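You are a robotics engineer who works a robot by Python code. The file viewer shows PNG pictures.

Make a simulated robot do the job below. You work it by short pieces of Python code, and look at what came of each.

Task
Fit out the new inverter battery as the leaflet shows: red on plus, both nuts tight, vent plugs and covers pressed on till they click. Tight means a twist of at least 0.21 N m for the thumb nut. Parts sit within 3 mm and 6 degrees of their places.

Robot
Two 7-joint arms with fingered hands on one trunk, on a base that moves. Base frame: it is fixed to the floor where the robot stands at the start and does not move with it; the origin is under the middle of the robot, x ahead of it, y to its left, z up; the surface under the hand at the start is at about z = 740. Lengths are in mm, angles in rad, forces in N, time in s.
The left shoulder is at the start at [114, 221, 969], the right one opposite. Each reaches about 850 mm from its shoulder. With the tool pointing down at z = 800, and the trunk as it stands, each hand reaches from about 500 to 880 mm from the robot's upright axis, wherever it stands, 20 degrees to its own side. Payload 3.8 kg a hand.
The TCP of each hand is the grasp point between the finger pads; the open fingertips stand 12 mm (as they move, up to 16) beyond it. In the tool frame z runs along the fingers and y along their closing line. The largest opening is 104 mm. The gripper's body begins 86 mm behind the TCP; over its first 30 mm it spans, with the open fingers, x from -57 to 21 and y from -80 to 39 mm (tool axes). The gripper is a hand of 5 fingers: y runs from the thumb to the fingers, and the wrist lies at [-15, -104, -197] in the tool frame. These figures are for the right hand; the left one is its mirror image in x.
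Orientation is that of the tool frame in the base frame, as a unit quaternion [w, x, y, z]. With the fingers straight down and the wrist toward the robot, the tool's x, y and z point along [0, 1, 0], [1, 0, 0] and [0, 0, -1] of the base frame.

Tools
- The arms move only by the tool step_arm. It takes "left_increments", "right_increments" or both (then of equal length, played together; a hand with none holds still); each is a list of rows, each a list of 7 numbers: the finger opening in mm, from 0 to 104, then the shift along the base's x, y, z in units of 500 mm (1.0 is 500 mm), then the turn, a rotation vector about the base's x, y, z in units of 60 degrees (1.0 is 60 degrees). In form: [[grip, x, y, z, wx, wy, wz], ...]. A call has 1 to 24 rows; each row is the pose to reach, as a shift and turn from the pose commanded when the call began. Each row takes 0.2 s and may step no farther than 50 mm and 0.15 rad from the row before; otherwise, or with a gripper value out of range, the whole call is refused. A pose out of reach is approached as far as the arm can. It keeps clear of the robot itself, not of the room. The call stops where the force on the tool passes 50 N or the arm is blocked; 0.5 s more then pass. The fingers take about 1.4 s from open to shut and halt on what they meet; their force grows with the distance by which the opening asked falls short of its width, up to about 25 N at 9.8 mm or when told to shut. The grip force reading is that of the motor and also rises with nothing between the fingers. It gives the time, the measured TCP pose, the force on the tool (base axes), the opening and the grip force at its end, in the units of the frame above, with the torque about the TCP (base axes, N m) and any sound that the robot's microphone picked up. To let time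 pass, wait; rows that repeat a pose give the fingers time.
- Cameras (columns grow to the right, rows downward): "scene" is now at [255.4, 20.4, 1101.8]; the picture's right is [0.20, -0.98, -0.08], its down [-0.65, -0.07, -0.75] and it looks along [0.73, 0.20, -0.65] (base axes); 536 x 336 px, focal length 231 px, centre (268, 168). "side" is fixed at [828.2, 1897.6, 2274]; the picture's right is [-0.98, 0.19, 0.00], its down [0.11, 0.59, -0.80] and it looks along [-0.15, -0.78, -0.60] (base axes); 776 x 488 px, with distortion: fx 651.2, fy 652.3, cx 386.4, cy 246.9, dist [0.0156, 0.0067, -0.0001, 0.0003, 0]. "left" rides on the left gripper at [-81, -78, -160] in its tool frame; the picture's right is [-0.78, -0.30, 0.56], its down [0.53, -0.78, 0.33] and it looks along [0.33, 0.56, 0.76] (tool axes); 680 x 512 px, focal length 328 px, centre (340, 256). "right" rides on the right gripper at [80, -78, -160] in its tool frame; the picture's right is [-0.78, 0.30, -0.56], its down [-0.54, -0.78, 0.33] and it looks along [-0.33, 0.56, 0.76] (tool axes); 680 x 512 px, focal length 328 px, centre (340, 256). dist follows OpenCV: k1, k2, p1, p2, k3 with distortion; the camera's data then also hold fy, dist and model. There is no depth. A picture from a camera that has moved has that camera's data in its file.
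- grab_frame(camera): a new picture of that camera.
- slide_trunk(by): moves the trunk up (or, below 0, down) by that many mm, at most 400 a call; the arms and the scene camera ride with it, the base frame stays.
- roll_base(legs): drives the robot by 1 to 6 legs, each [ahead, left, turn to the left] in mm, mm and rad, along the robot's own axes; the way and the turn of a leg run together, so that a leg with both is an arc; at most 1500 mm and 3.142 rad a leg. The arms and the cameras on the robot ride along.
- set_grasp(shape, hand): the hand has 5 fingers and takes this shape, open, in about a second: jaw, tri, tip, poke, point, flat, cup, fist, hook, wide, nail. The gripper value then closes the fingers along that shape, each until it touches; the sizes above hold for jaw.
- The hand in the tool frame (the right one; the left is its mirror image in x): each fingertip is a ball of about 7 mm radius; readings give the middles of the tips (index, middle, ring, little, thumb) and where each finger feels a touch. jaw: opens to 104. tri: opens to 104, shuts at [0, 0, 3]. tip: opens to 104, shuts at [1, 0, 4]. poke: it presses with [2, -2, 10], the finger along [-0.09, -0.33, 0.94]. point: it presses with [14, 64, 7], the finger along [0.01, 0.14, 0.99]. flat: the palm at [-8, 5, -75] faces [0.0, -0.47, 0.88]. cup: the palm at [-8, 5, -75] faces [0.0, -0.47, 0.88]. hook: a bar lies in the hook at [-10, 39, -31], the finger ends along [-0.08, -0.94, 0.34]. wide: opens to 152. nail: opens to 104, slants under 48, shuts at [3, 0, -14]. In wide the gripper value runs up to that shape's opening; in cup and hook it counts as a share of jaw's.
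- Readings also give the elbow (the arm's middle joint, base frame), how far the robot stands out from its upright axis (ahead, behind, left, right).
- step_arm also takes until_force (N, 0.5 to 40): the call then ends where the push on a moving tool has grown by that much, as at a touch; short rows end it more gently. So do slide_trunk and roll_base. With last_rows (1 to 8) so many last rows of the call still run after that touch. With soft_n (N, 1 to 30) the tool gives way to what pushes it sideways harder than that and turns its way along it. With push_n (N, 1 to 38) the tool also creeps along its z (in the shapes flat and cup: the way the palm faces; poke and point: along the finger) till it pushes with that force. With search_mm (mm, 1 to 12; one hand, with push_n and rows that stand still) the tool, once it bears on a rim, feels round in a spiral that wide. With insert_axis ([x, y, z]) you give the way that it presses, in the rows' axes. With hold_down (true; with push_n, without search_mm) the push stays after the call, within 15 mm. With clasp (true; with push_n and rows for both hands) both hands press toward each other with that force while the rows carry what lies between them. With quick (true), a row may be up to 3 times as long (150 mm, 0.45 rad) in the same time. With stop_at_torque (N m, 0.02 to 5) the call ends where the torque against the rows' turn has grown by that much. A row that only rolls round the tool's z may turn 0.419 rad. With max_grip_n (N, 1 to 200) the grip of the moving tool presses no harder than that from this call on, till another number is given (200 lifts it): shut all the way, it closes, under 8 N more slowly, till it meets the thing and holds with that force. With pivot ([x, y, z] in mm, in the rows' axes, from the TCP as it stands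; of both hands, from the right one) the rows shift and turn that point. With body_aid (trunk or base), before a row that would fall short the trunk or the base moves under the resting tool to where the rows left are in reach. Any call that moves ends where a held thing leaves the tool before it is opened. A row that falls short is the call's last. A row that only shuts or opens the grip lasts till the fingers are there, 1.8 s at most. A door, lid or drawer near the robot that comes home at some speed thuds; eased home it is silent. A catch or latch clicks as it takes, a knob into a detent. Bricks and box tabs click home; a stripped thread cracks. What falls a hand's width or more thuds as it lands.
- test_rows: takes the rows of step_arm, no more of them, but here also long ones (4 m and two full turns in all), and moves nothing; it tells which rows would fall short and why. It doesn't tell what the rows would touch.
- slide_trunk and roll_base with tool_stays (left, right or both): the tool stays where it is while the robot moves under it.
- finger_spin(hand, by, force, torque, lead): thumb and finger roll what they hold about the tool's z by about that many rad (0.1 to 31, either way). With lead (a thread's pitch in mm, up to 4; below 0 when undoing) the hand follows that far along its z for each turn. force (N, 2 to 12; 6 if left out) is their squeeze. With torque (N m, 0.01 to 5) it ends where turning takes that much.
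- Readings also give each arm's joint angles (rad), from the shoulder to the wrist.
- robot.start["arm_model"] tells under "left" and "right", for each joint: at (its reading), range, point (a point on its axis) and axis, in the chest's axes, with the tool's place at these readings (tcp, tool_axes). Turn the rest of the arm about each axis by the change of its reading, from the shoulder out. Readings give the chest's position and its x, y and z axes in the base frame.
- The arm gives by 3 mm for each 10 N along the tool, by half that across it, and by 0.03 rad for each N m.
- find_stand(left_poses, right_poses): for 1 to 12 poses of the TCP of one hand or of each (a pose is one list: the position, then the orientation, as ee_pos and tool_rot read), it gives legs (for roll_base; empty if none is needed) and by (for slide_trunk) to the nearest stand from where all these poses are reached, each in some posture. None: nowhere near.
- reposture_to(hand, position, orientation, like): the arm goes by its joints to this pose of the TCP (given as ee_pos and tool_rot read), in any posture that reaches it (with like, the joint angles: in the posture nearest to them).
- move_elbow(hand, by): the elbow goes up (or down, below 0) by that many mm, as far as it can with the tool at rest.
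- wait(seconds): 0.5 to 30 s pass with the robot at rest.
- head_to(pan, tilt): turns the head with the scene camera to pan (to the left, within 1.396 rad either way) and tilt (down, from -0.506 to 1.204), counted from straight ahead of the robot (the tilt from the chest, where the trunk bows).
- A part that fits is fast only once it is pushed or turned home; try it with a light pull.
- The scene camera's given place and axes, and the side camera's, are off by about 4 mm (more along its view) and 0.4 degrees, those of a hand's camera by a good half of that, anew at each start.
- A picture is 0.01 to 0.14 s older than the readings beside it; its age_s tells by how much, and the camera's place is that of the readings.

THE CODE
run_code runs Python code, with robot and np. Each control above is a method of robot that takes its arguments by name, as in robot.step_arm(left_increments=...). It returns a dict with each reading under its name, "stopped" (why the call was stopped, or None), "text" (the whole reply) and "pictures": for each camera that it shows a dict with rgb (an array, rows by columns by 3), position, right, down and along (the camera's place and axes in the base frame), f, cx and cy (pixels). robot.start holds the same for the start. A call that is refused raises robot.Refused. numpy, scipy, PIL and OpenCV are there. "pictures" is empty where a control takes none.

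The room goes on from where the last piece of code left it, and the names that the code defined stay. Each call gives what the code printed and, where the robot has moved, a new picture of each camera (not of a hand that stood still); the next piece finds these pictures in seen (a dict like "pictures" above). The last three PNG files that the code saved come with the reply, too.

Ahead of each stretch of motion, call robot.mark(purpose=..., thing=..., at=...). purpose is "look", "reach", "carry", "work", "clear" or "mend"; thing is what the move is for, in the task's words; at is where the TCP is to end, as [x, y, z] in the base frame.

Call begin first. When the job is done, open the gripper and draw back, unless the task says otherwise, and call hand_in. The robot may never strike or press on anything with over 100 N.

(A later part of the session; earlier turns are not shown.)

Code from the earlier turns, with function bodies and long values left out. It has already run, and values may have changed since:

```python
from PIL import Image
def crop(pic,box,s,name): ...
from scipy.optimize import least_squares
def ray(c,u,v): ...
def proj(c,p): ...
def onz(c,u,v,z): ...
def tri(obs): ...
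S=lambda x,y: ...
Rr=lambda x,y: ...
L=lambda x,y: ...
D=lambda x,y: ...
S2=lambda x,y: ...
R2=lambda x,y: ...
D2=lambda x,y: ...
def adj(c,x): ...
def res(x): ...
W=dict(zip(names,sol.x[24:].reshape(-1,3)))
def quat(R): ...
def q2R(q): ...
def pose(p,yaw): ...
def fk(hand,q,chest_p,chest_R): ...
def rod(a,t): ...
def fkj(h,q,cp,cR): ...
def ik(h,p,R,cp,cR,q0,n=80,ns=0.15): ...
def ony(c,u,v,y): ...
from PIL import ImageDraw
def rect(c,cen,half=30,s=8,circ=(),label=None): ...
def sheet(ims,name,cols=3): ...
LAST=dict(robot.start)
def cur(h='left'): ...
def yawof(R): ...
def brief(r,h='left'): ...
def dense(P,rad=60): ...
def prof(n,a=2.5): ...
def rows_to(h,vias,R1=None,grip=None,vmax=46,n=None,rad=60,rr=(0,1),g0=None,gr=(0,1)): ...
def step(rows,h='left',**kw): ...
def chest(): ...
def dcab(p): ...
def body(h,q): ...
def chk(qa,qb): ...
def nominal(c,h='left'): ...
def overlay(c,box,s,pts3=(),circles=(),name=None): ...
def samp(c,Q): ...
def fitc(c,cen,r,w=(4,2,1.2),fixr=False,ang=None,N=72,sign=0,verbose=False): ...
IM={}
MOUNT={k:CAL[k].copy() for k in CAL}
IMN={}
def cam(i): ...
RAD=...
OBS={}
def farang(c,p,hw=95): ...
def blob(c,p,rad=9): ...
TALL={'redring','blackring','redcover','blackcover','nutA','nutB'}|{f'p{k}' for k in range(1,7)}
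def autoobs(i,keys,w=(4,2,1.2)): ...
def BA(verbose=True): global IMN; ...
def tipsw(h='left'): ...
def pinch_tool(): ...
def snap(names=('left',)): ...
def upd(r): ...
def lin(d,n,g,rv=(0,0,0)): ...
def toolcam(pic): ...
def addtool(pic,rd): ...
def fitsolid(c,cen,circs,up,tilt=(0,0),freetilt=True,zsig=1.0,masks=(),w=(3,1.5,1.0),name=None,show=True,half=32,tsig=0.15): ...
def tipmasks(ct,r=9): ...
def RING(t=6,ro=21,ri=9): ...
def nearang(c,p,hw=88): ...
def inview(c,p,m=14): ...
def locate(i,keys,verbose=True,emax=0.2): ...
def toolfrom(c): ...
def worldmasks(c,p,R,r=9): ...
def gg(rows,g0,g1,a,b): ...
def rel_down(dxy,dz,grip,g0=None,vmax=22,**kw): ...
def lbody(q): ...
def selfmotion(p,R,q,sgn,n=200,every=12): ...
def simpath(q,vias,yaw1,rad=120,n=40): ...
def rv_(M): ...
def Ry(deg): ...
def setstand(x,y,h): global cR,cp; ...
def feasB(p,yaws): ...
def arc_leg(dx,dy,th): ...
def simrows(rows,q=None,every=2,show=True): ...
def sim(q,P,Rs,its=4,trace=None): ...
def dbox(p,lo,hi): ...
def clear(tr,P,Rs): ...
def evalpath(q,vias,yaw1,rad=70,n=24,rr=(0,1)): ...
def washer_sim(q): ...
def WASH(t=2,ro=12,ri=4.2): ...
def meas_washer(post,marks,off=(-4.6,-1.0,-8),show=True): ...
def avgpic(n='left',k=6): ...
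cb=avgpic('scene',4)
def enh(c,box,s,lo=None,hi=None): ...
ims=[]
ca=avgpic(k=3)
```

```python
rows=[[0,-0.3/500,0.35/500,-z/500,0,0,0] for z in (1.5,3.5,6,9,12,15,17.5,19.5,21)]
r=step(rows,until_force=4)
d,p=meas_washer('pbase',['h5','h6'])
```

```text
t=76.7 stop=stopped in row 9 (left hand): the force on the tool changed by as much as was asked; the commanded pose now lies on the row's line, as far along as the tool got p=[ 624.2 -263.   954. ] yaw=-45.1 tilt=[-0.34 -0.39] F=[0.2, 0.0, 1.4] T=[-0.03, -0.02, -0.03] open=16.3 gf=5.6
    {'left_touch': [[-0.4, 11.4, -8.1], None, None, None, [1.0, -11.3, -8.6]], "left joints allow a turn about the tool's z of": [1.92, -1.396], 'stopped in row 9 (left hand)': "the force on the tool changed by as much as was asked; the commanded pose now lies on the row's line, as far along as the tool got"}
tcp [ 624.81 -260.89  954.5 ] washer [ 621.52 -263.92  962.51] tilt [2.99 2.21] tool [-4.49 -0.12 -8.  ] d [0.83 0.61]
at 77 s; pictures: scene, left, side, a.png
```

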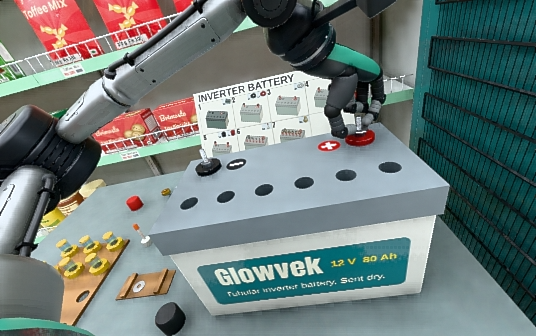

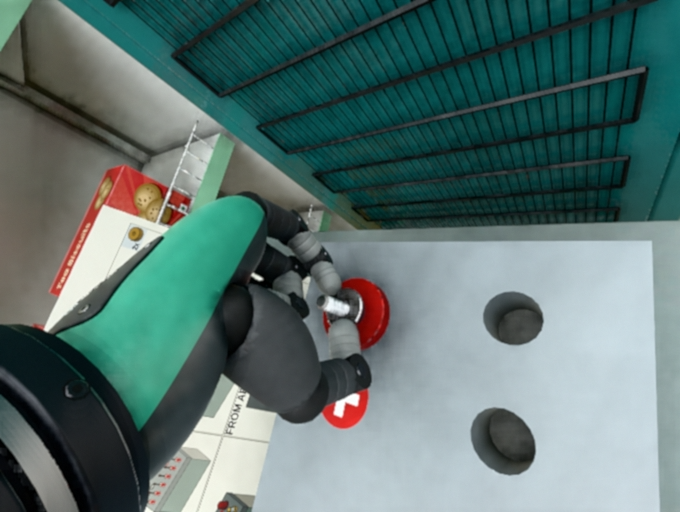

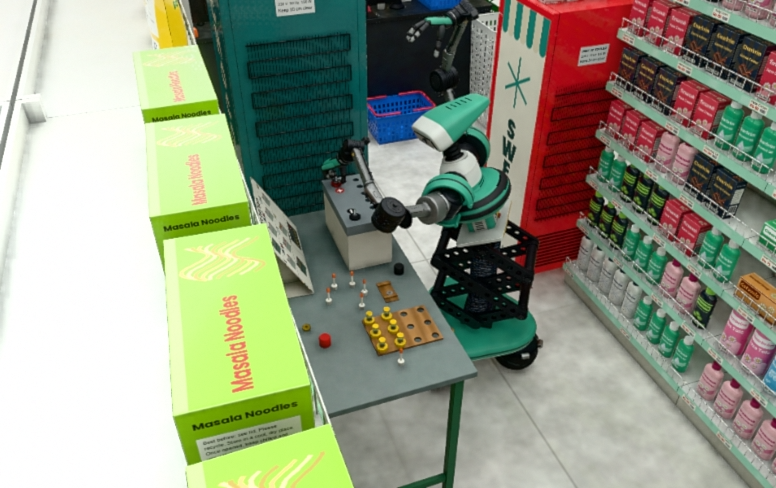

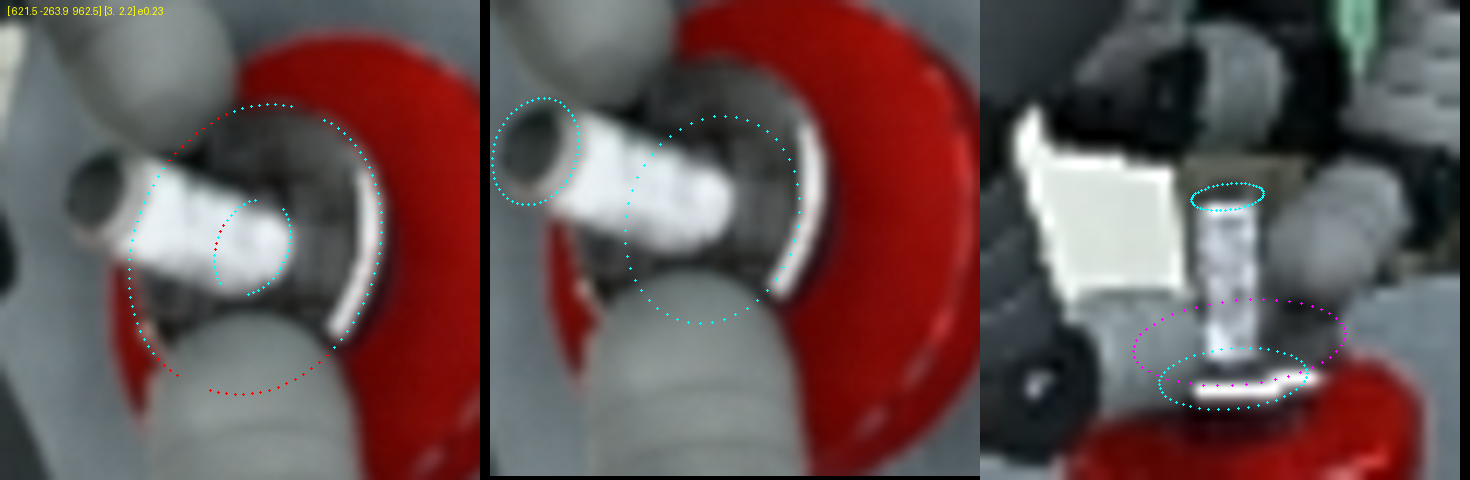

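```python
robot.mark(purpose='clear',thing='washer',at=[625,-261,1020])
r=step(lin([0,0,0],1,32))
print([k for k in IM if k.startswith('left')])
c=cam('left16'); w=fitc(c,W['w1'],12); print(w)
sheet([rect(c,[w[0][0],w[0][1],743.4],45,6,[12]),rect(c,[w[0][0],w[0][1],751.3],45,6,[])],'a.png')
p=cur()[0]; cp,cR=chest()
for yw in (0,-6,-12,-18):
    rows=rows_to('left',[p+[0,0,70],[590,0,1025],[530,195,960],[495.6,174.7,830],[495.6,174.7,738]],Ry(yw),grip=32,rad=70,rr=(0.1,0.9))
    print(yw,simrows(rows,show=False),robot.test_rows(left_increments=rows)['text'][:200].split('\n')[0])
```

```text
t=78.2 stop=None p=[ 624.3 -263.1  953.6] yaw=-45.1 tilt=[-0.21 -0.09] F=[0.5, -0.1, 0.9] T=[0.01, 0.01, -0.03] open=32.1 gf=0.1
    {'left_mean force': [0.19, 0.16, 0.18], 'right_mean force': [-0.04, -0.12, 0.14], "left joints allow a turn about the tool's z of": [1.92, -1.396]}
['left0', 'left1', 'left2', 'left3', 'left4', 'left5', 'left6', 'left7', 'left8', 'left9', 'left10', 'left11', 'left12', 'left13', 'left15', 'left16', 'left17', 'left18', 'left19', 'left20', 'left21', 'left22', 'left23', 'left24']
(array([495.72, 173.61, 744.27]), 11.646744062327416, 0.10139438899065834)
0 (array([-0.43,  0.2 ,  1.36,  2.5 ,  1.09, -1.49, -0.05]), np.float64(1.4152651017976254)) every row is in reach
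-6 (array([-0.41,  0.21,  1.38,  2.46,  1.16, -1.51, -0.17]), np.float64(0.257707117462606)) every row is in reach
-12 (array([-0.41,  0.23,  1.39,  2.43,  1.23, -1.52, -0.27]), np.float64(0.25176201024861294)) every row is in reach
-18 (array([-0.41,  0.25,  1.4 ,  2.39,  1.3 , -1.54, -0.38]), np.float64(0.246302728003338)) every row is in reach
at 78 s; pictures: scene, left, side, a.png
```

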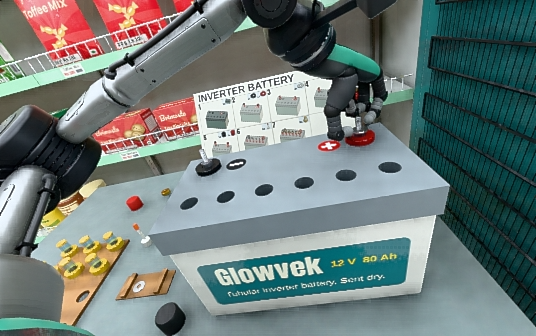

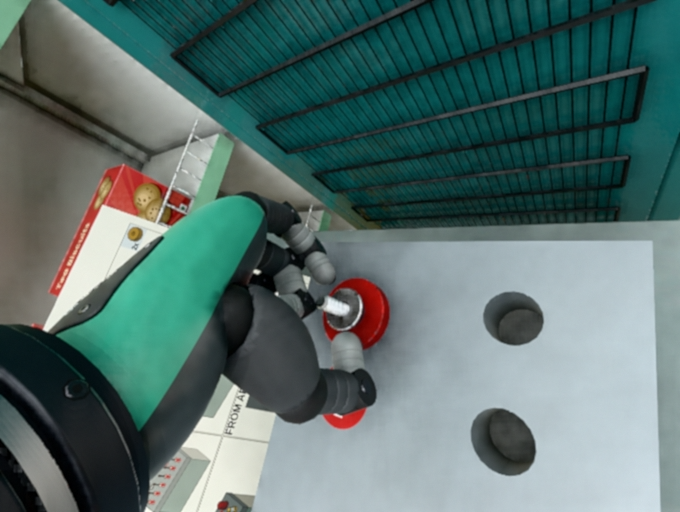

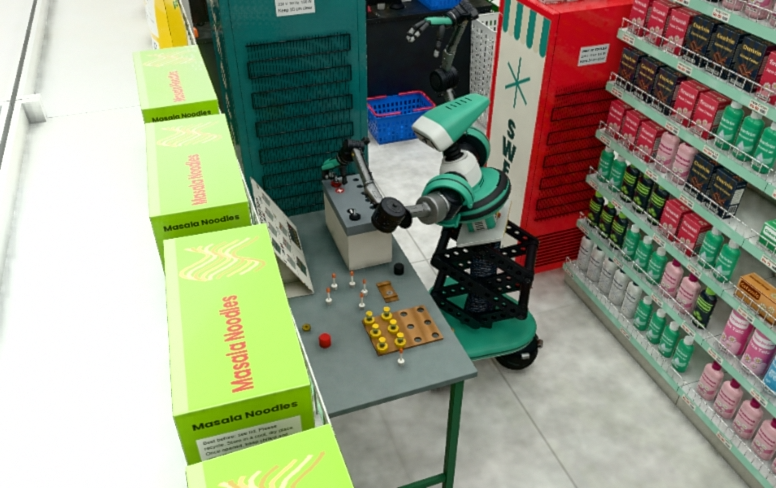

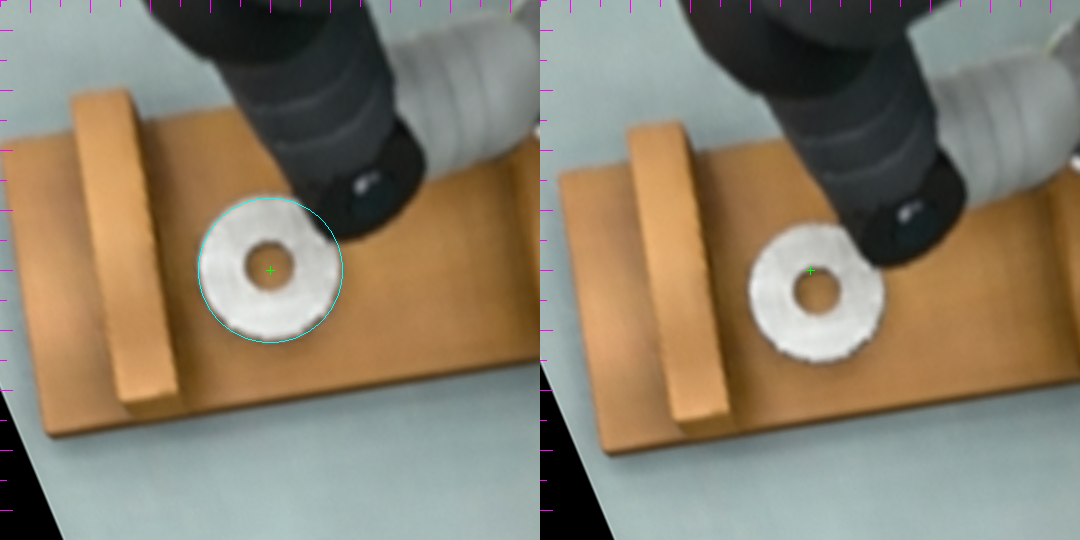

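```python
def hold(rows,n=2): return rows+[list(rows[-1]) for _ in range(n)]
robot.mark(purpose='reach',thing='washer',at=[495.6,175.5,738])
Rg=Ry(-5); tg=W['w1']-Rg@[-0.8,-0.8,0]
rows=rows_to('left',[p+[0,0,70],[590,0,1025],[530,195,960],[tg[0],tg[1],830],[tg[0],tg[1],760]],Rg,grip=32,rad=70,rr=(0.1,0.9)); rows=gg(rows,32,28,4,5)
r=step(hold(rows,1)); print(r['left_joint angles'],r['left_elbow'],r['left_fingertips'])
i=snap(); c=cam(i); p,R=toolfrom(c); ct=toolcam(IM[i][1])
x,e,a=fitsolid(c,W['w1']+[0,0,0.8],WASH(1.8,11.9,4.3),[0,0,1],masks=worldmasks(c,p,R,8.5),zsig=0.05,freetilt=False,half=22); print(x,e,p,R.T@(x[:3]-p))
sheet([a,overlay(c,(290,250,420,400),3.2)],'a.png')
```

```text
t=82.3 stop=None p=[495.9 177.2 761.2] yaw=-5.1 tilt=[-0.16  0.01] F=[0.6, 0.5, -0.1] T=[-0.02, -0.01, -0.01] open=28.0 gf=0.0
    {"left joints allow a turn about the tool's z of": [2.443, 0.0]}
[-0.578, 0.284, 1.45, 2.471, 1.272, -1.422, -0.063] [100.1, 180.0, 811.6] [[-2.2, 20.3, -13.8], [9.2, -4.2, -47.2], [25.0, -6.6, -54.7], [36.7, -8.1, -62.2], [-2.1, -21.9, -16.3]]
[496.85 174.95 745.07  -0.     0.  ] 0.4092503568946691 [497.31 176.74 761.98] [-1.78 -0.34 16.92]
at 82 s; pictures: scene, left, side, a.png
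```

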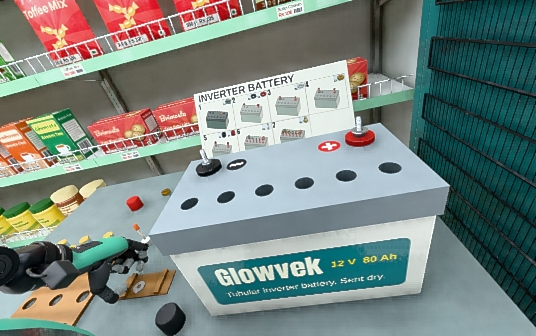

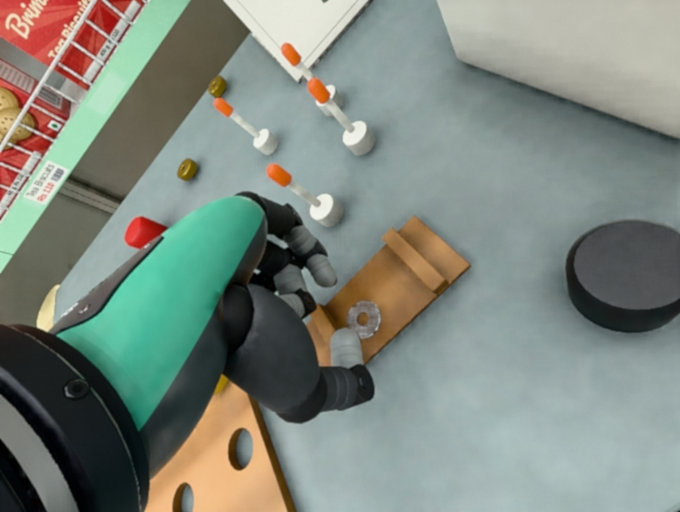

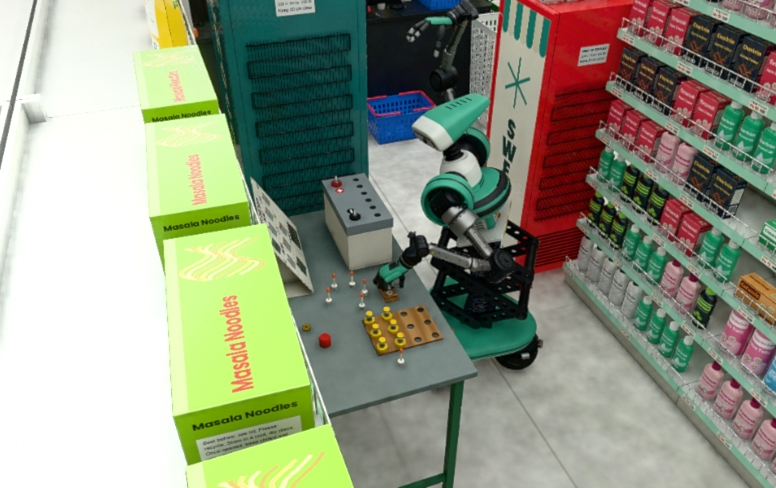

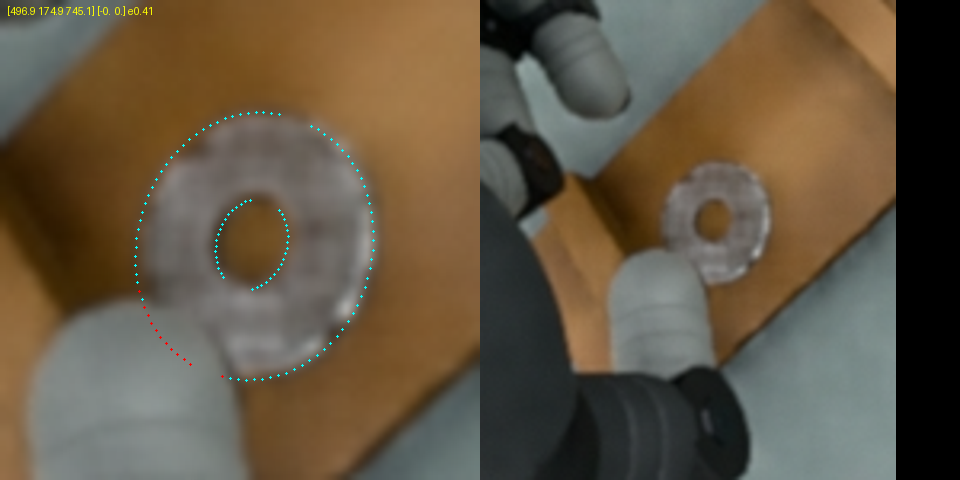

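```python
d=R@[-1.2,0.4,0]
r=rel_down(d[:2],740.5-761.6,28,vmax=9)
r=step(lin([0,0,0],5,28),push_n=3); print(r['left_fingertips'])
i0=snap()
r=step(lin([0,0,0],3,0),push_n=3,max_grip_n=5); print(r['left_fingertips'])
robot.mark(purpose='carry',thing='washer',at=[584,-26,954])
r=step(lin([0,0,24],3,0)); print(r['left_fingertips'])
i,j=snap(('left','scene')); ct=toolcam(IM[i][1])
x,e,a=fitsolid(ct,[-1.5,-.8,-7.2],WASH(1.8,11.9,4.3),[0,0,-1],masks=tipmasks(ct,8.5),zsig=0.05,half=20,w=(2,1,0.7),tsig=0.1); print(x,np.degrees(x[3:]),e)
sheet([overlay(IM[i0][1],(300,265,385,365),5),a,overlay(IM[j][1],(100,235,170,305),7)],'a.png')
```

```text
t=83.4 stop=None p=[497.9 175.8 740.2] yaw=-5.1 tilt=[-0.16  0.01] F=[-0.8, -0.9, 0.5] T=[-0.01, -0.02, -0.02] open=28.0 gf=0.0
    {"left joints allow a turn about the tool's z of": [2.793, 0.0]}
t=84.7 stop=None p=[498.7 175.1 737.3] yaw=-5.1 tilt=[-0.25 -0.07] F=[0.6, 0.5, 3.3] T=[-0.02, -0.01, 0.0] open=28.1 gf=0.1
    {'left_mean force': [0.07, 0.06, 0.86], 'left_touch': [[-5.4, 17.3, -7.2], None, None, None, [-1.0, -21.9, -7.1]], 'right_mean force': [-0.17, 0.09, 0.02], "left joints allow a turn about the tool's z of": [2.793, 0.0]}
[[-2.2, 20.3, -13.8], [9.2, -4.2, -47.2], [25.0, -6.6, -54.7], [36.7, -8.1, -62.2], [-2.1, -21.9, -16.3]]
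t=85.9 stop=None p=[498.7 175.1 736.8] yaw=-5.1 tilt=[-0.25 -0.07] F=[0.7, 0.2, 2.8] T=[0.01, -0.02, 0.0] open=19.5 gf=5.2
    {'left_mean force': [1.09, 0.08, 3.25], 'left_touch': [[-1.0, 13.5, -8.1], None, None, None, [1.5, -12.4, -8.4]], 'right_mean force': [0.12, 0.21, 0.17], "left joints allow a turn about the tool's z of": [2.793, 0.0]}
[[-2.2, 15.9, -15.8], [9.3, -3.9, -50.0], [25.3, -7.0, -57.9], [35.5, -7.3, -64.0], [-2.9, -16.8, -16.1]]
t=86.9 stop=None p=[498.9 176.2 758.9] yaw=-5.1 tilt=[-0.16  0.01] F=[0.3, -0.6, 0.3] T=[-0.03, 0.02, 0.01] open=16.8 gf=5.1
    {'left_touch': [[1.0, 11.2, -8.0], None, None, None, [1.3, -12.4, -6.7]], "left joints allow a turn about the tool's z of": [2.618, 0.0]}
[[-2.5, 16.3, -12.8], [9.0, -3.1, -57.1], [25.0, -5.7, -63.6], [36.7, -6.1, -69.1], [-2.6, -17.3, -15.4]]
[-1.72  0.1  -7.2   0.07 -0.03] [ 3.97 -1.93] 0.16795168951142445
at 87 s; pictures: scene, left, side, a.png
```

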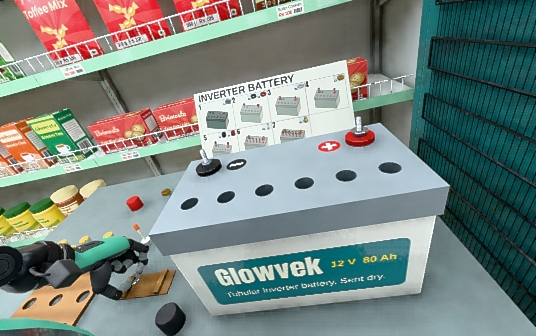

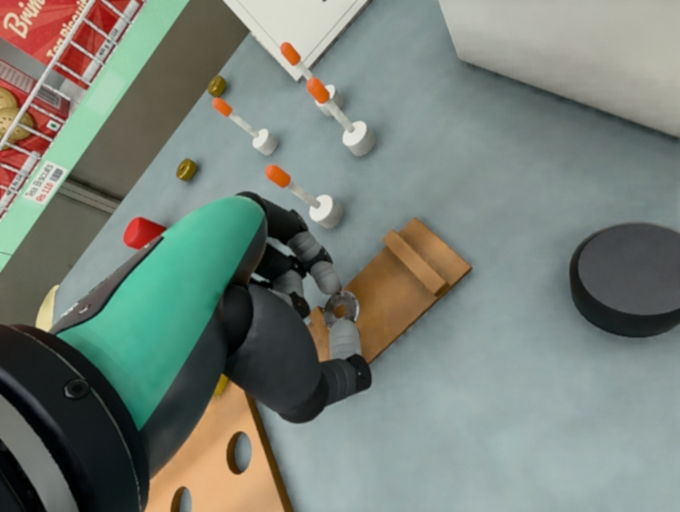

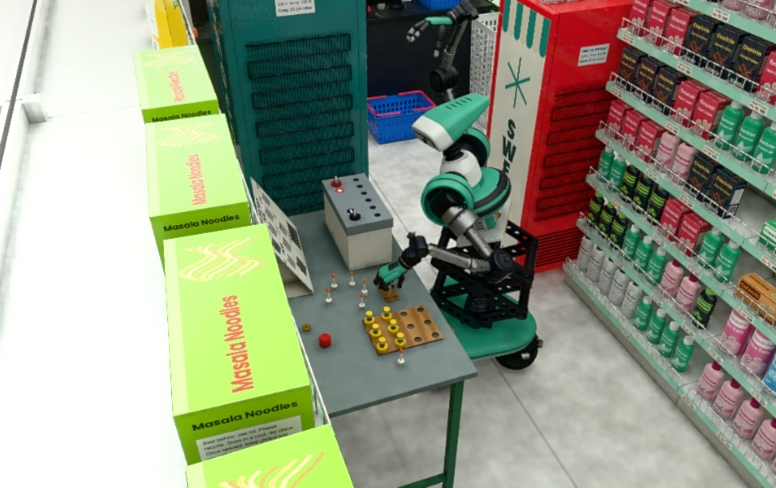

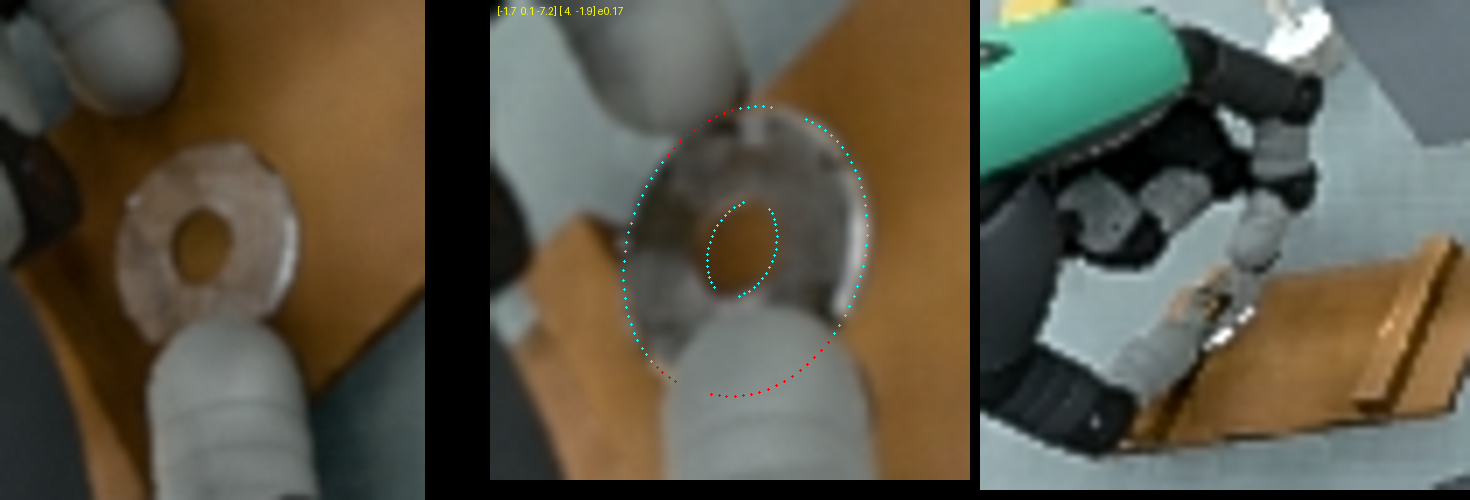

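```python
off=np.array([-1.7,0.1,-7.2]); Rg=Ry(-35); tg=W['nbase']-Rg@[off[0],off[1],0]
p=cur()[0]
rows=rows_to('left',[p+[0,0,70],[560,165,1000],[tg[0],tg[1]+20,1035],[tg[0],tg[1],1025],[tg[0],tg[1],990]],Rg,grip=0,rad=50,rr=(0.1,0.85))
print(simrows(rows,show=False),robot.test_rows(left_increments=rows)['text'][:100].split('\n')[0])
r=step(hold(rows,2)); print(r['left_joint angles'],r['left_elbow'])
NM=['h1','h2','h3','h4','minus']
d,p=meas_washer('nbase',NM,off)
r=step(hold(lin([d[0],d[1],981.5-p[2]],3,0),2))
d,p=meas_washer('nbase',NM,off)
```

```text
(array([-0.73,  1.44,  1.89,  2.17,  1.76, -1.64,  0.35]), np.float64(0.2722362207058824)) every row is in reach
t=88.8 stop=stopped in row 8 (left hand): the held thing left the tool; the commanded pose is now the measured one p=[540.5 167.6 953. ] yaw=-18.3 tilt=[-0.09 -0.07] F=[-0.6, -0.8, 0.5] T=[-0.01, -0.01, 0.02] open=5.4 gf=0.0
    {"left joints allow a turn about the tool's z of": [1.396, -1.047], 'heard': 'thud', 'stopped in row 8 (left hand)': 'the held thing left the tool; the commanded pose is now the measured one'}
[-0.595, 0.944, 1.902, 2.133, 1.67, -1.805, 0.052] [242.4, 268.2, 894.4]
no marks left28
tcp [541.18 166.53 952.62] washer [540.32 165.36 959.82] tilt [1.28 2.61] tool [-1.41 -0.43 -7.2 ] d [  44.27 -191.9 ]
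Traceback (most recent call last):
  File "code63", line 9, in <module>
    r=step(hold(lin([d[0],d[1],981.5-p[2]],3,0),2))
  File "code10", line 38, in step
    r=upd(robot.step_arm(**{h+'_increments':rows},**kw)); brief(r,h); return r
          ~~~~~~~~~~~~~~^^^^^^^^^^^^^^^^^^^^^^^^^^^^^^^
Refused: row 1 steps farther than a row can; nothing moved
at 89 s; pictures: scene, left, side, a.png
```

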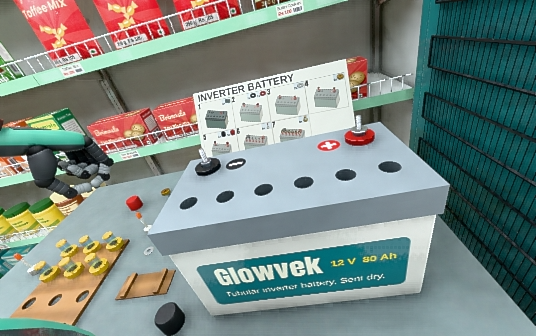

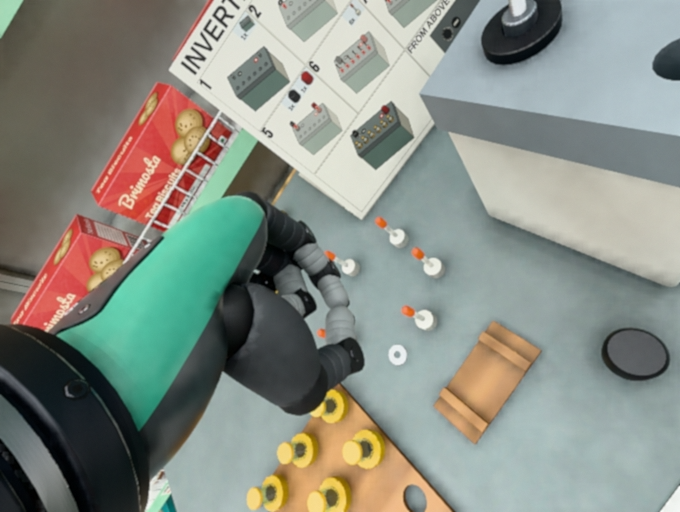

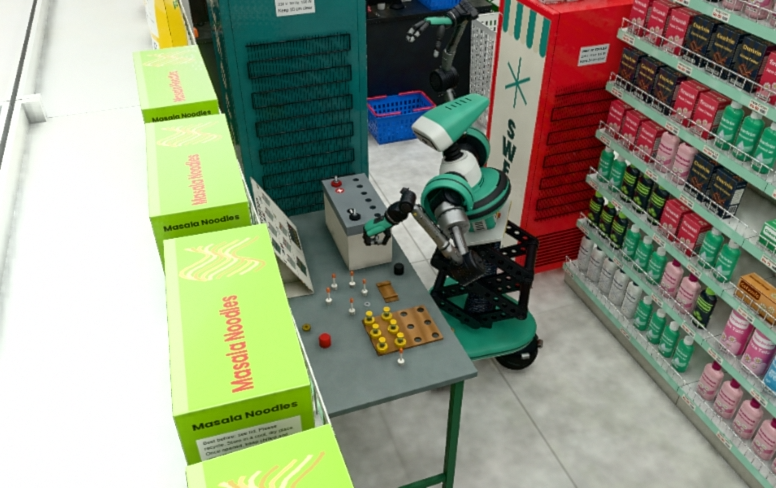

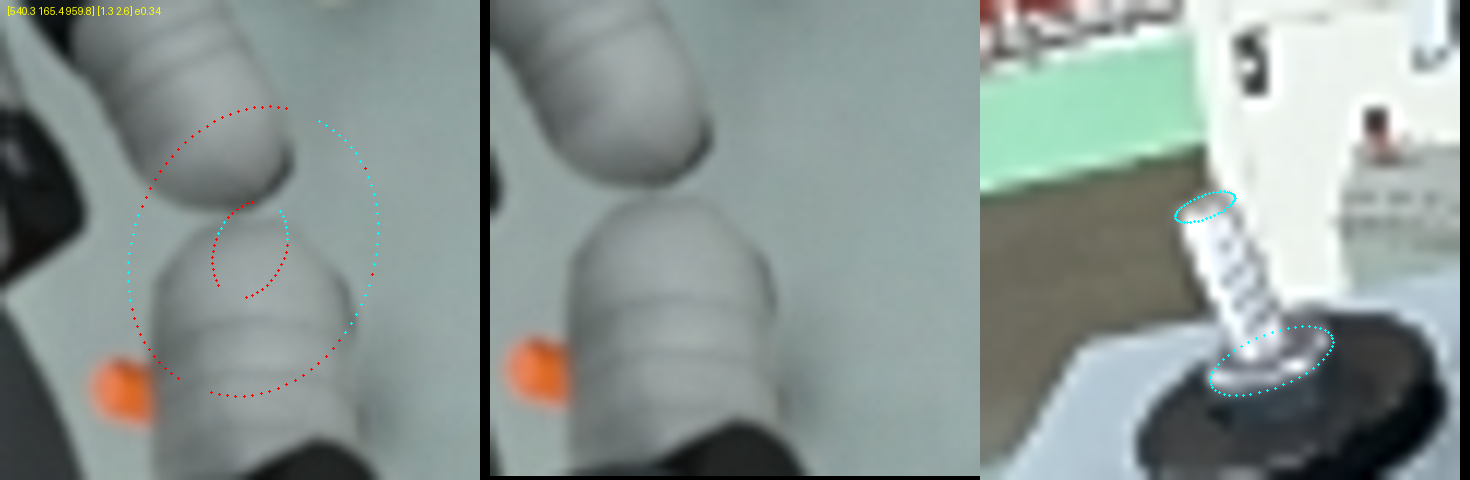

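```python
i=snap(); c=cam(i)
for k in ['f2','f3','f4','p1','p2','p3','p4','blackcover']:
    if k[0]=='f': print(k,onz(c,*blob(c,W[k]),W[k][2])-W[k])
    else: print(k,fitc(c,W[k],RAD[k],fixr=True,ang=farang(c,W[k]))[0]-W[k])
w=fitc(c,onz(c,397.5,355,741),12); print(w); W['w3']=w[0]
for k in ['f1','f2','f3','p1','p2']:
    d=W[k]-W['w3']; print(k,np.linalg.norm(d[:2]).round(),np.degrees(np.arctan2(d[1],d[0])).round())
rect(c,W['w3'],130,3.5,[12]).save('a.png')
p=cur()[0]
for yw in (50,60,70,80):
    rows=rows_to('left',[[W['w3'][0],W['w3'][1],860],[W['w3'][0],W['w3'][1],735]],Ry(yw),grip=28,rad=50,rr=(0,0.5))
    print(yw,simrows(rows,show=False),robot.test_rows(left_increments=rows)['text'][:250].split('\n')[0])
```

```text
f2 [ 0.57 -0.71  0.  ]
f3 [ 0.76 -0.64 -0.  ]
f4 [ 0.9  -0.56  0.  ]
p1 [ 1.23 -0.28  0.  ]
p2 [ 0.53 -1.02  0.  ]
p3 [ 0.2  -0.88  0.  ]
p4 [-0.12 -0.93  0.  ]
blackcover [-0.12 -1.1   0.  ]
(array([583.87, 214.33, 741.  ]), 11.594970787841854, 0.13987235422072933)
f1 27.0 41.0
f2 53.0 -90.0
f3 110.0 -71.0
p1 100.0 85.0
p2 104.0 121.0
50 (array([-0.91,  0.82,  1.28,  2.31,  0.75, -1.5 ,  1.34]), np.float64(0.15456660167761596)) every row is in reach
60 (array([-0.95,  0.9 ,  1.29,  2.3 ,  0.76, -1.61,  1.55]), np.float64(0.26859307376881936)) every row is in reach
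Traceback (most recent call last):
  File "code64", line 12, in <module>
    rows=rows_to('left',[[W['w3'][0],W['w3'][1],860],[W['w3'][0],W['w3'][1],735]],Ry(yw),grip=28,rad=50,rr=(0,0.5))
  File "code10", line 33, in rows_to
    if not n: raise Exception('too long')
              ^^^^^^^^^^^^^^^^^^^^^^^^^^^
Exception: too long
at 89 s; pictures: scene, side, a.png
```

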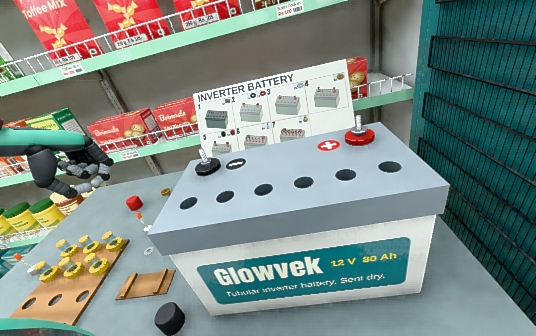

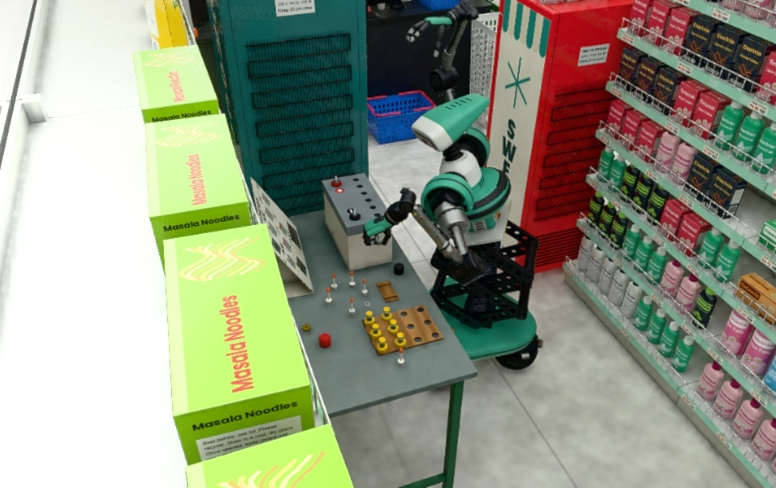

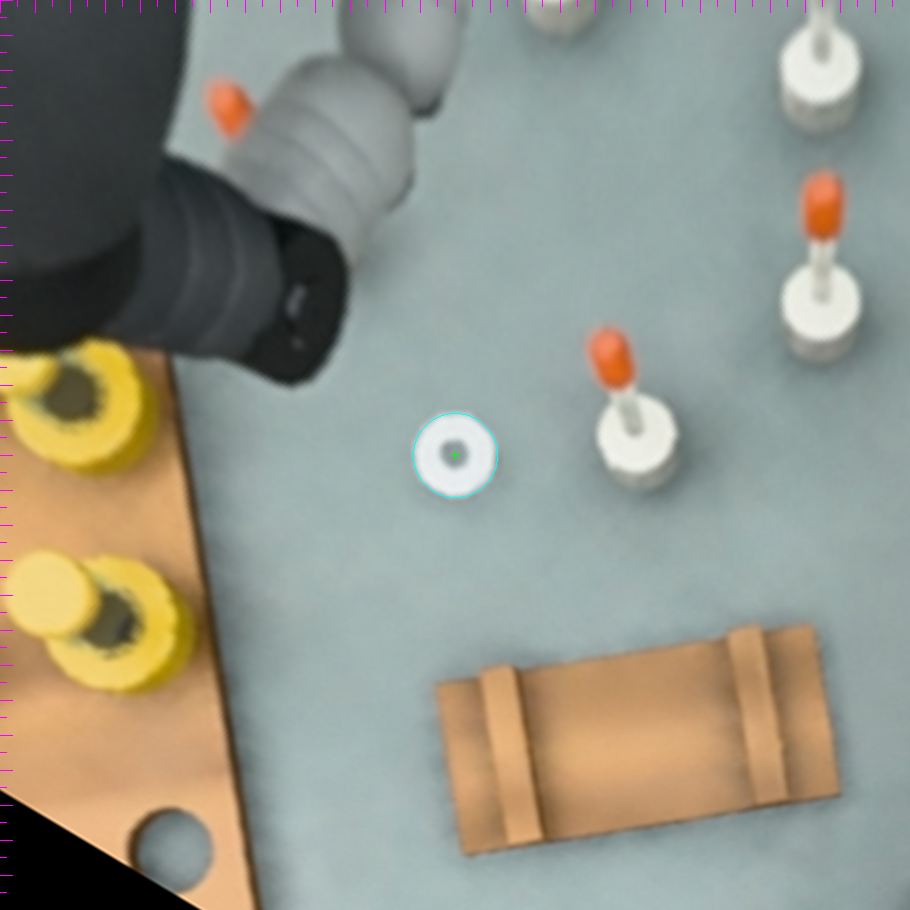

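```python
for k in ['p1','p2','p3','p4']: RAD[k]=11
def locate2(i,keys,verbose=True):
    """camera pose from any known parts"""
    k,c0=IM[i]; IMN.setdefault(i,np.zeros(6))
    for ps in range(2):
        c=cam(i); ob=[]
        for n in keys:
            if not inview(c,W[n],20): continue
            if n[0]=='f' and len(n)==2: u=blob(c,W[n]); ok=np.all(np.isfinite(u)); sg_=0.4
            elif n in TALL: ce,r_,e=fitc(c,W[n],RAD[n],fixr=True,ang=farang(c,W[n])); u=proj(c,ce); ok=e<0.35; sg_=0.4
            else: ce,r_,e=fitc(c,W[n],RAD[n]); u=proj(c,ce); ok=e<0.2 and abs(r_-RAD[n])<0.5; sg_=0.15
            if ok and np.linalg.norm(onz(c,*u,W[n][2])-W[n])<4: ob.append((n,u,sg_))
        if not ob: print('no marks'); return cam(i)
        X=np.array([W[o[0]] for o in ob]);Uv=np.array([o[1] for o in ob]);SG=np.array([[o[2]] for o in ob])
        f=lambda x:np.r_[((proj(adj(c0,MOUNT[k]+x),X)-Uv)/SG).ravel(),x[:3]/0.8,x[3:]/0.0012]
        s=least_squares(f,IMN[i],loss='soft_l1',x_scale='jac'); IMN[i]=s.x
    if verbose: print(i,[o[0] for o in ob],'rms',round(float(np.std(s.fun[:-6])),2),'corr',s.x[:3])
    return cam(i)
c=locate2(i,['f2','f3','f4','p1','p2','p3','p4','blackcover'])
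W['w3']=fitc(c,W['w3'],12)[0]; print(W['w3'])
sd=robot.grab_frame(camera='side')['pictures']['side']; sd=adj(sd,MOUNT['side']); cs=cam(snap(('scene',)))
g=onz(c,322,333,799.3); print('f1',g, tri([(c,322,333),(cs,*blob(cs,g))]), proj(sd,g))
sheet([rect(c,[495.5,196.5,751.3],35,7),overlay(sd,(320,260,400,320),6,[g])],'a.png')
```

```text
left29 ['f2', 'f3', 'f4', 'p1', 'p2', 'p3', 'blackcover'] rms 0.7 corr [-0.03  0.69  0.34]
[583.42 215.1  741.  ]
f1 [644.16 252.98 799.3 ] (array([642.18, 251.53, 802.53]), [0.1, 0.1]) [350.75 300.63]
at 89 s; pictures: a.png
```

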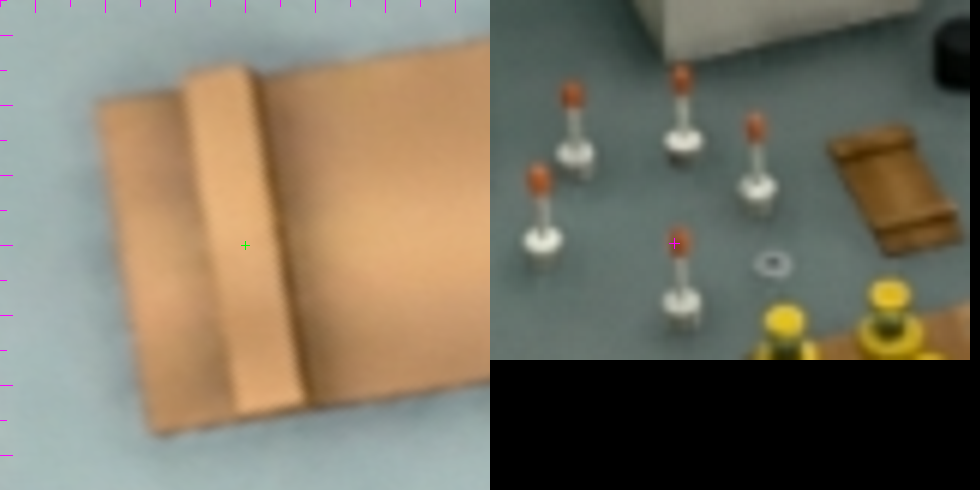

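```python
W['f1']=np.array([642.8,252.0,799.3])
for k in list(OBS):
    pass
RIB=np.array([496.3,196.9,751.3])
robot.mark(purpose='mend',thing='fallen washer',at=[585,217,736])
Rg=Ry(-44); tg=W['w3']-Rg@[-2.5,-0.6,0]
rows=rows_to('left',[[tg[0],tg[1],870],[tg[0],tg[1],757]],Rg,grip=28,rad=50,rr=(0,0.6),vmax=35)
print(simrows(rows,show=False))
r=step(hold(rows,2)); print(r['left_joint angles'],r['left_elbow'],r['left_fingertips'])
i=snap(); c=cam(i); p,R=toolfrom(c)
x,e,a=fitsolid(c,W['w3']+[0,0,0.9],WASH(1.8,11.9,4.3),[0,0,1],masks=worldmasks(c,p,R,8.5),zsig=0.05,freetilt=False,half=22); print(x,e,p,R.T@(x[:3]-p))
a.save('a.png')
```

```text
(array([-0.56,  0.76,  1.35,  1.87,  1.66, -1.46, -0.78]), np.float64(0.13014030458527298))
t=91.5 stop=None p=[585.1 215.4 756.3] yaw=-43.7 tilt=[0.42 0.18] F=[0.0, 0.7, 0.2] T=[0.02, 0.02, 0.03] open=27.3 gf=0.0
    {'left_mean force': [0.05, -0.06, 0.12], 'right_mean force': [-0.35, 0.05, 0.03], "left joints allow a turn about the tool's z of": [1.745, -2.618]}
[-0.541, 0.756, 1.339, 1.873, 1.641, -1.473, -0.773] [210.9, 250.9, 849.5] [[-2.1, 21.1, -13.2], [9.5, -4.5, -46.8], [25.2, -7.4, -56.0], [37.7, -7.8, -63.0], [-3.0, -22.9, -15.1]]
[582.93 215.21 741.9    0.     0.  ] 0.4775903714048517 [584.87 215.34 755.12] [-1.43 -1.24 13.22]
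at 92 s; pictures: scene, left, side, a.png
```

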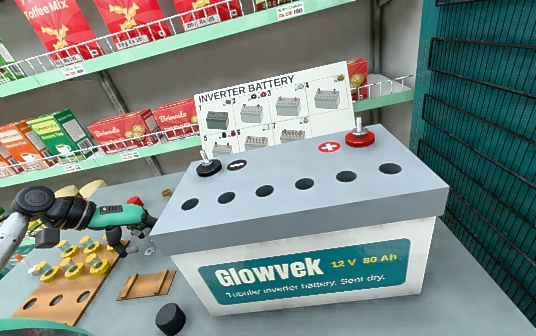

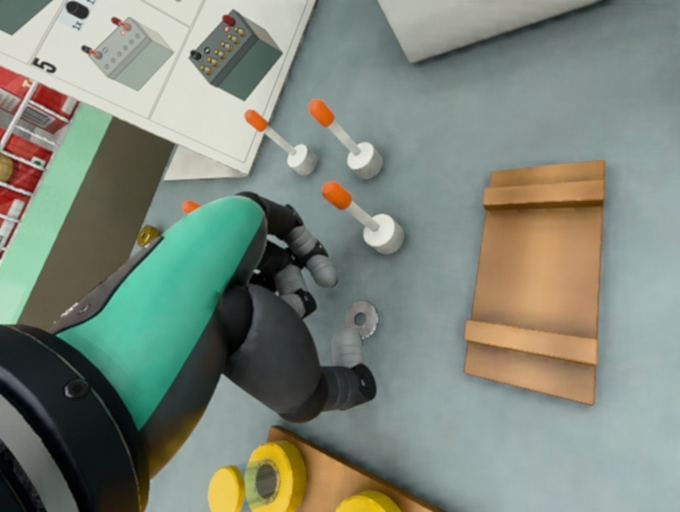

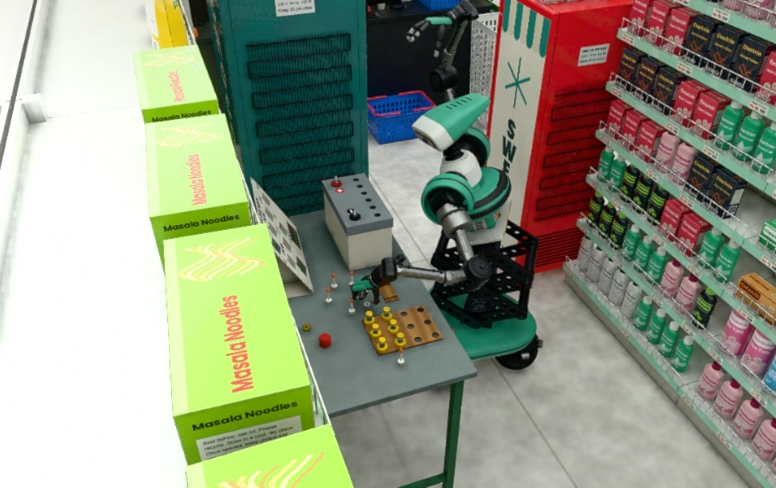

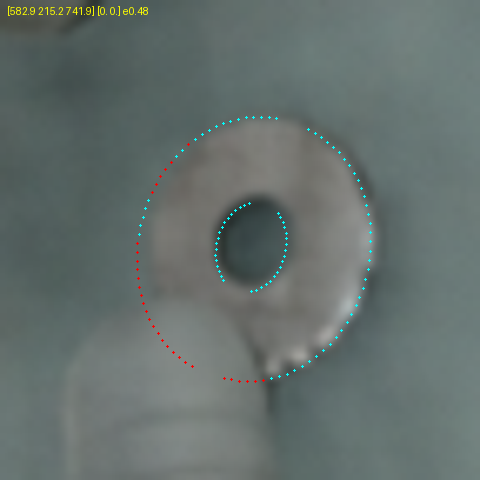

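```python
d=R@[1.0,-0.3,0]
r=rel_down(d[:2],737.0-755.7,28,vmax=9)
r=step(lin([0,0,0],5,28),push_n=4); print(r['left_fingertips'])
i0=snap()
r=step(lin([0,0,0],4,0),push_n=4,max_grip_n=4.5); print(r['left_fingertips'])
i1=snap()
r=step(lin([0,0,7],2,0)); print(r['left_fingertips'])
i=snap(); ct=toolcam(IM[i][1])
x,e,a=fitsolid(ct,[-3,-.8,-7.2],WASH(1.8,11.9,4.3),[0,0,-1],masks=tipmasks(ct,8.5),zsig=0.05,half=20,w=(2,1,0.7),tsig=0.1); print(x,np.degrees(x[3:]),e)
sheet([enh(IM[q][1],(310,272,380,348),6,20,170) for q in (i0,i1,i)]+[a],'a.png',2)
```

```text
t=92.7 stop=None p=[585.7 216.4 738.9] yaw=-43.8 tilt=[0.12 0.3 ] F=[-0.4, -0.2, 0.2] T=[0.0, 0.01, -0.03] open=27.3 gf=0.1
    {"left joints allow a turn about the tool's z of": [1.745, -2.618]}
t=94.2 stop=None p=[588.5 216.7 733.1] yaw=-43.8 tilt=[0.21 0.09] F=[0.3, 0.1, 3.4] T=[-0.05, 0.0, 0.0] open=27.6 gf=0.1
    {'left_mean force': [0.22, -0.04, 1.69], 'left_touch': [[-6.0, 15.5, -7.2], None, None, None, [-1.3, -22.3, -7.1]], 'right_mean force': [-0.21, 0.11, 0.26], "left joints allow a turn about the tool's z of": [1.92, -2.793]}
[[-2.0, 20.2, -14.2], [9.5, -4.5, -46.8], [25.2, -7.4, -56.0], [37.7, -7.8, -63.0], [-2.0, -22.5, -14.5]]
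t=95.6 stop=None p=[588.8 217.  733.1] yaw=-43.8 tilt=[ 0.09 -0.21] F=[0.7, 0.1, 5.5] T=[-0.05, -0.01, -0.01] open=17.7 gf=4.4
    {'left_mean force': [0.85, -0.77, 3.87], 'left_touch': [[-6.5, 13.6, -7.5], None, None, None, [-2.9, -12.1, -7.4]], 'right_mean force': [-0.02, 0.0, 0.04], "left joints allow a turn about the tool's z of": [1.92, -2.793]}
[[-3.8, 16.1, -13.4], [8.0, -3.5, -51.0], [25.3, -6.6, -60.1], [36.5, -6.9, -66.0], [-3.4, -16.6, -14.7]]
t=96.5 stop=None p=[588.4 218.4 738.7] yaw=-43.7 tilt=[0.32 0.13] F=[-0.4, 0.5, 0.1] T=[0.02, 0.03, 0.04] open=16.1 gf=2.5
    {'left_touch': [[-4.6, 11.7, -6.8], None, None, None, [-2.3, -12.4, -7.7]], "left joints allow a turn about the tool's z of": [1.745, -2.618]}
[[-3.5, 15.6, -12.7], [8.2, -2.8, -54.6], [25.2, -4.9, -61.6], [37.1, -7.7, -66.5], [-2.7, -17.2, -14.8]]
[-5.42  0.28 -7.2   0.02 -0.05] [ 1.24 -2.77] 0.2385100265366557
at 97 s; pictures: scene, left, side, a.png
```

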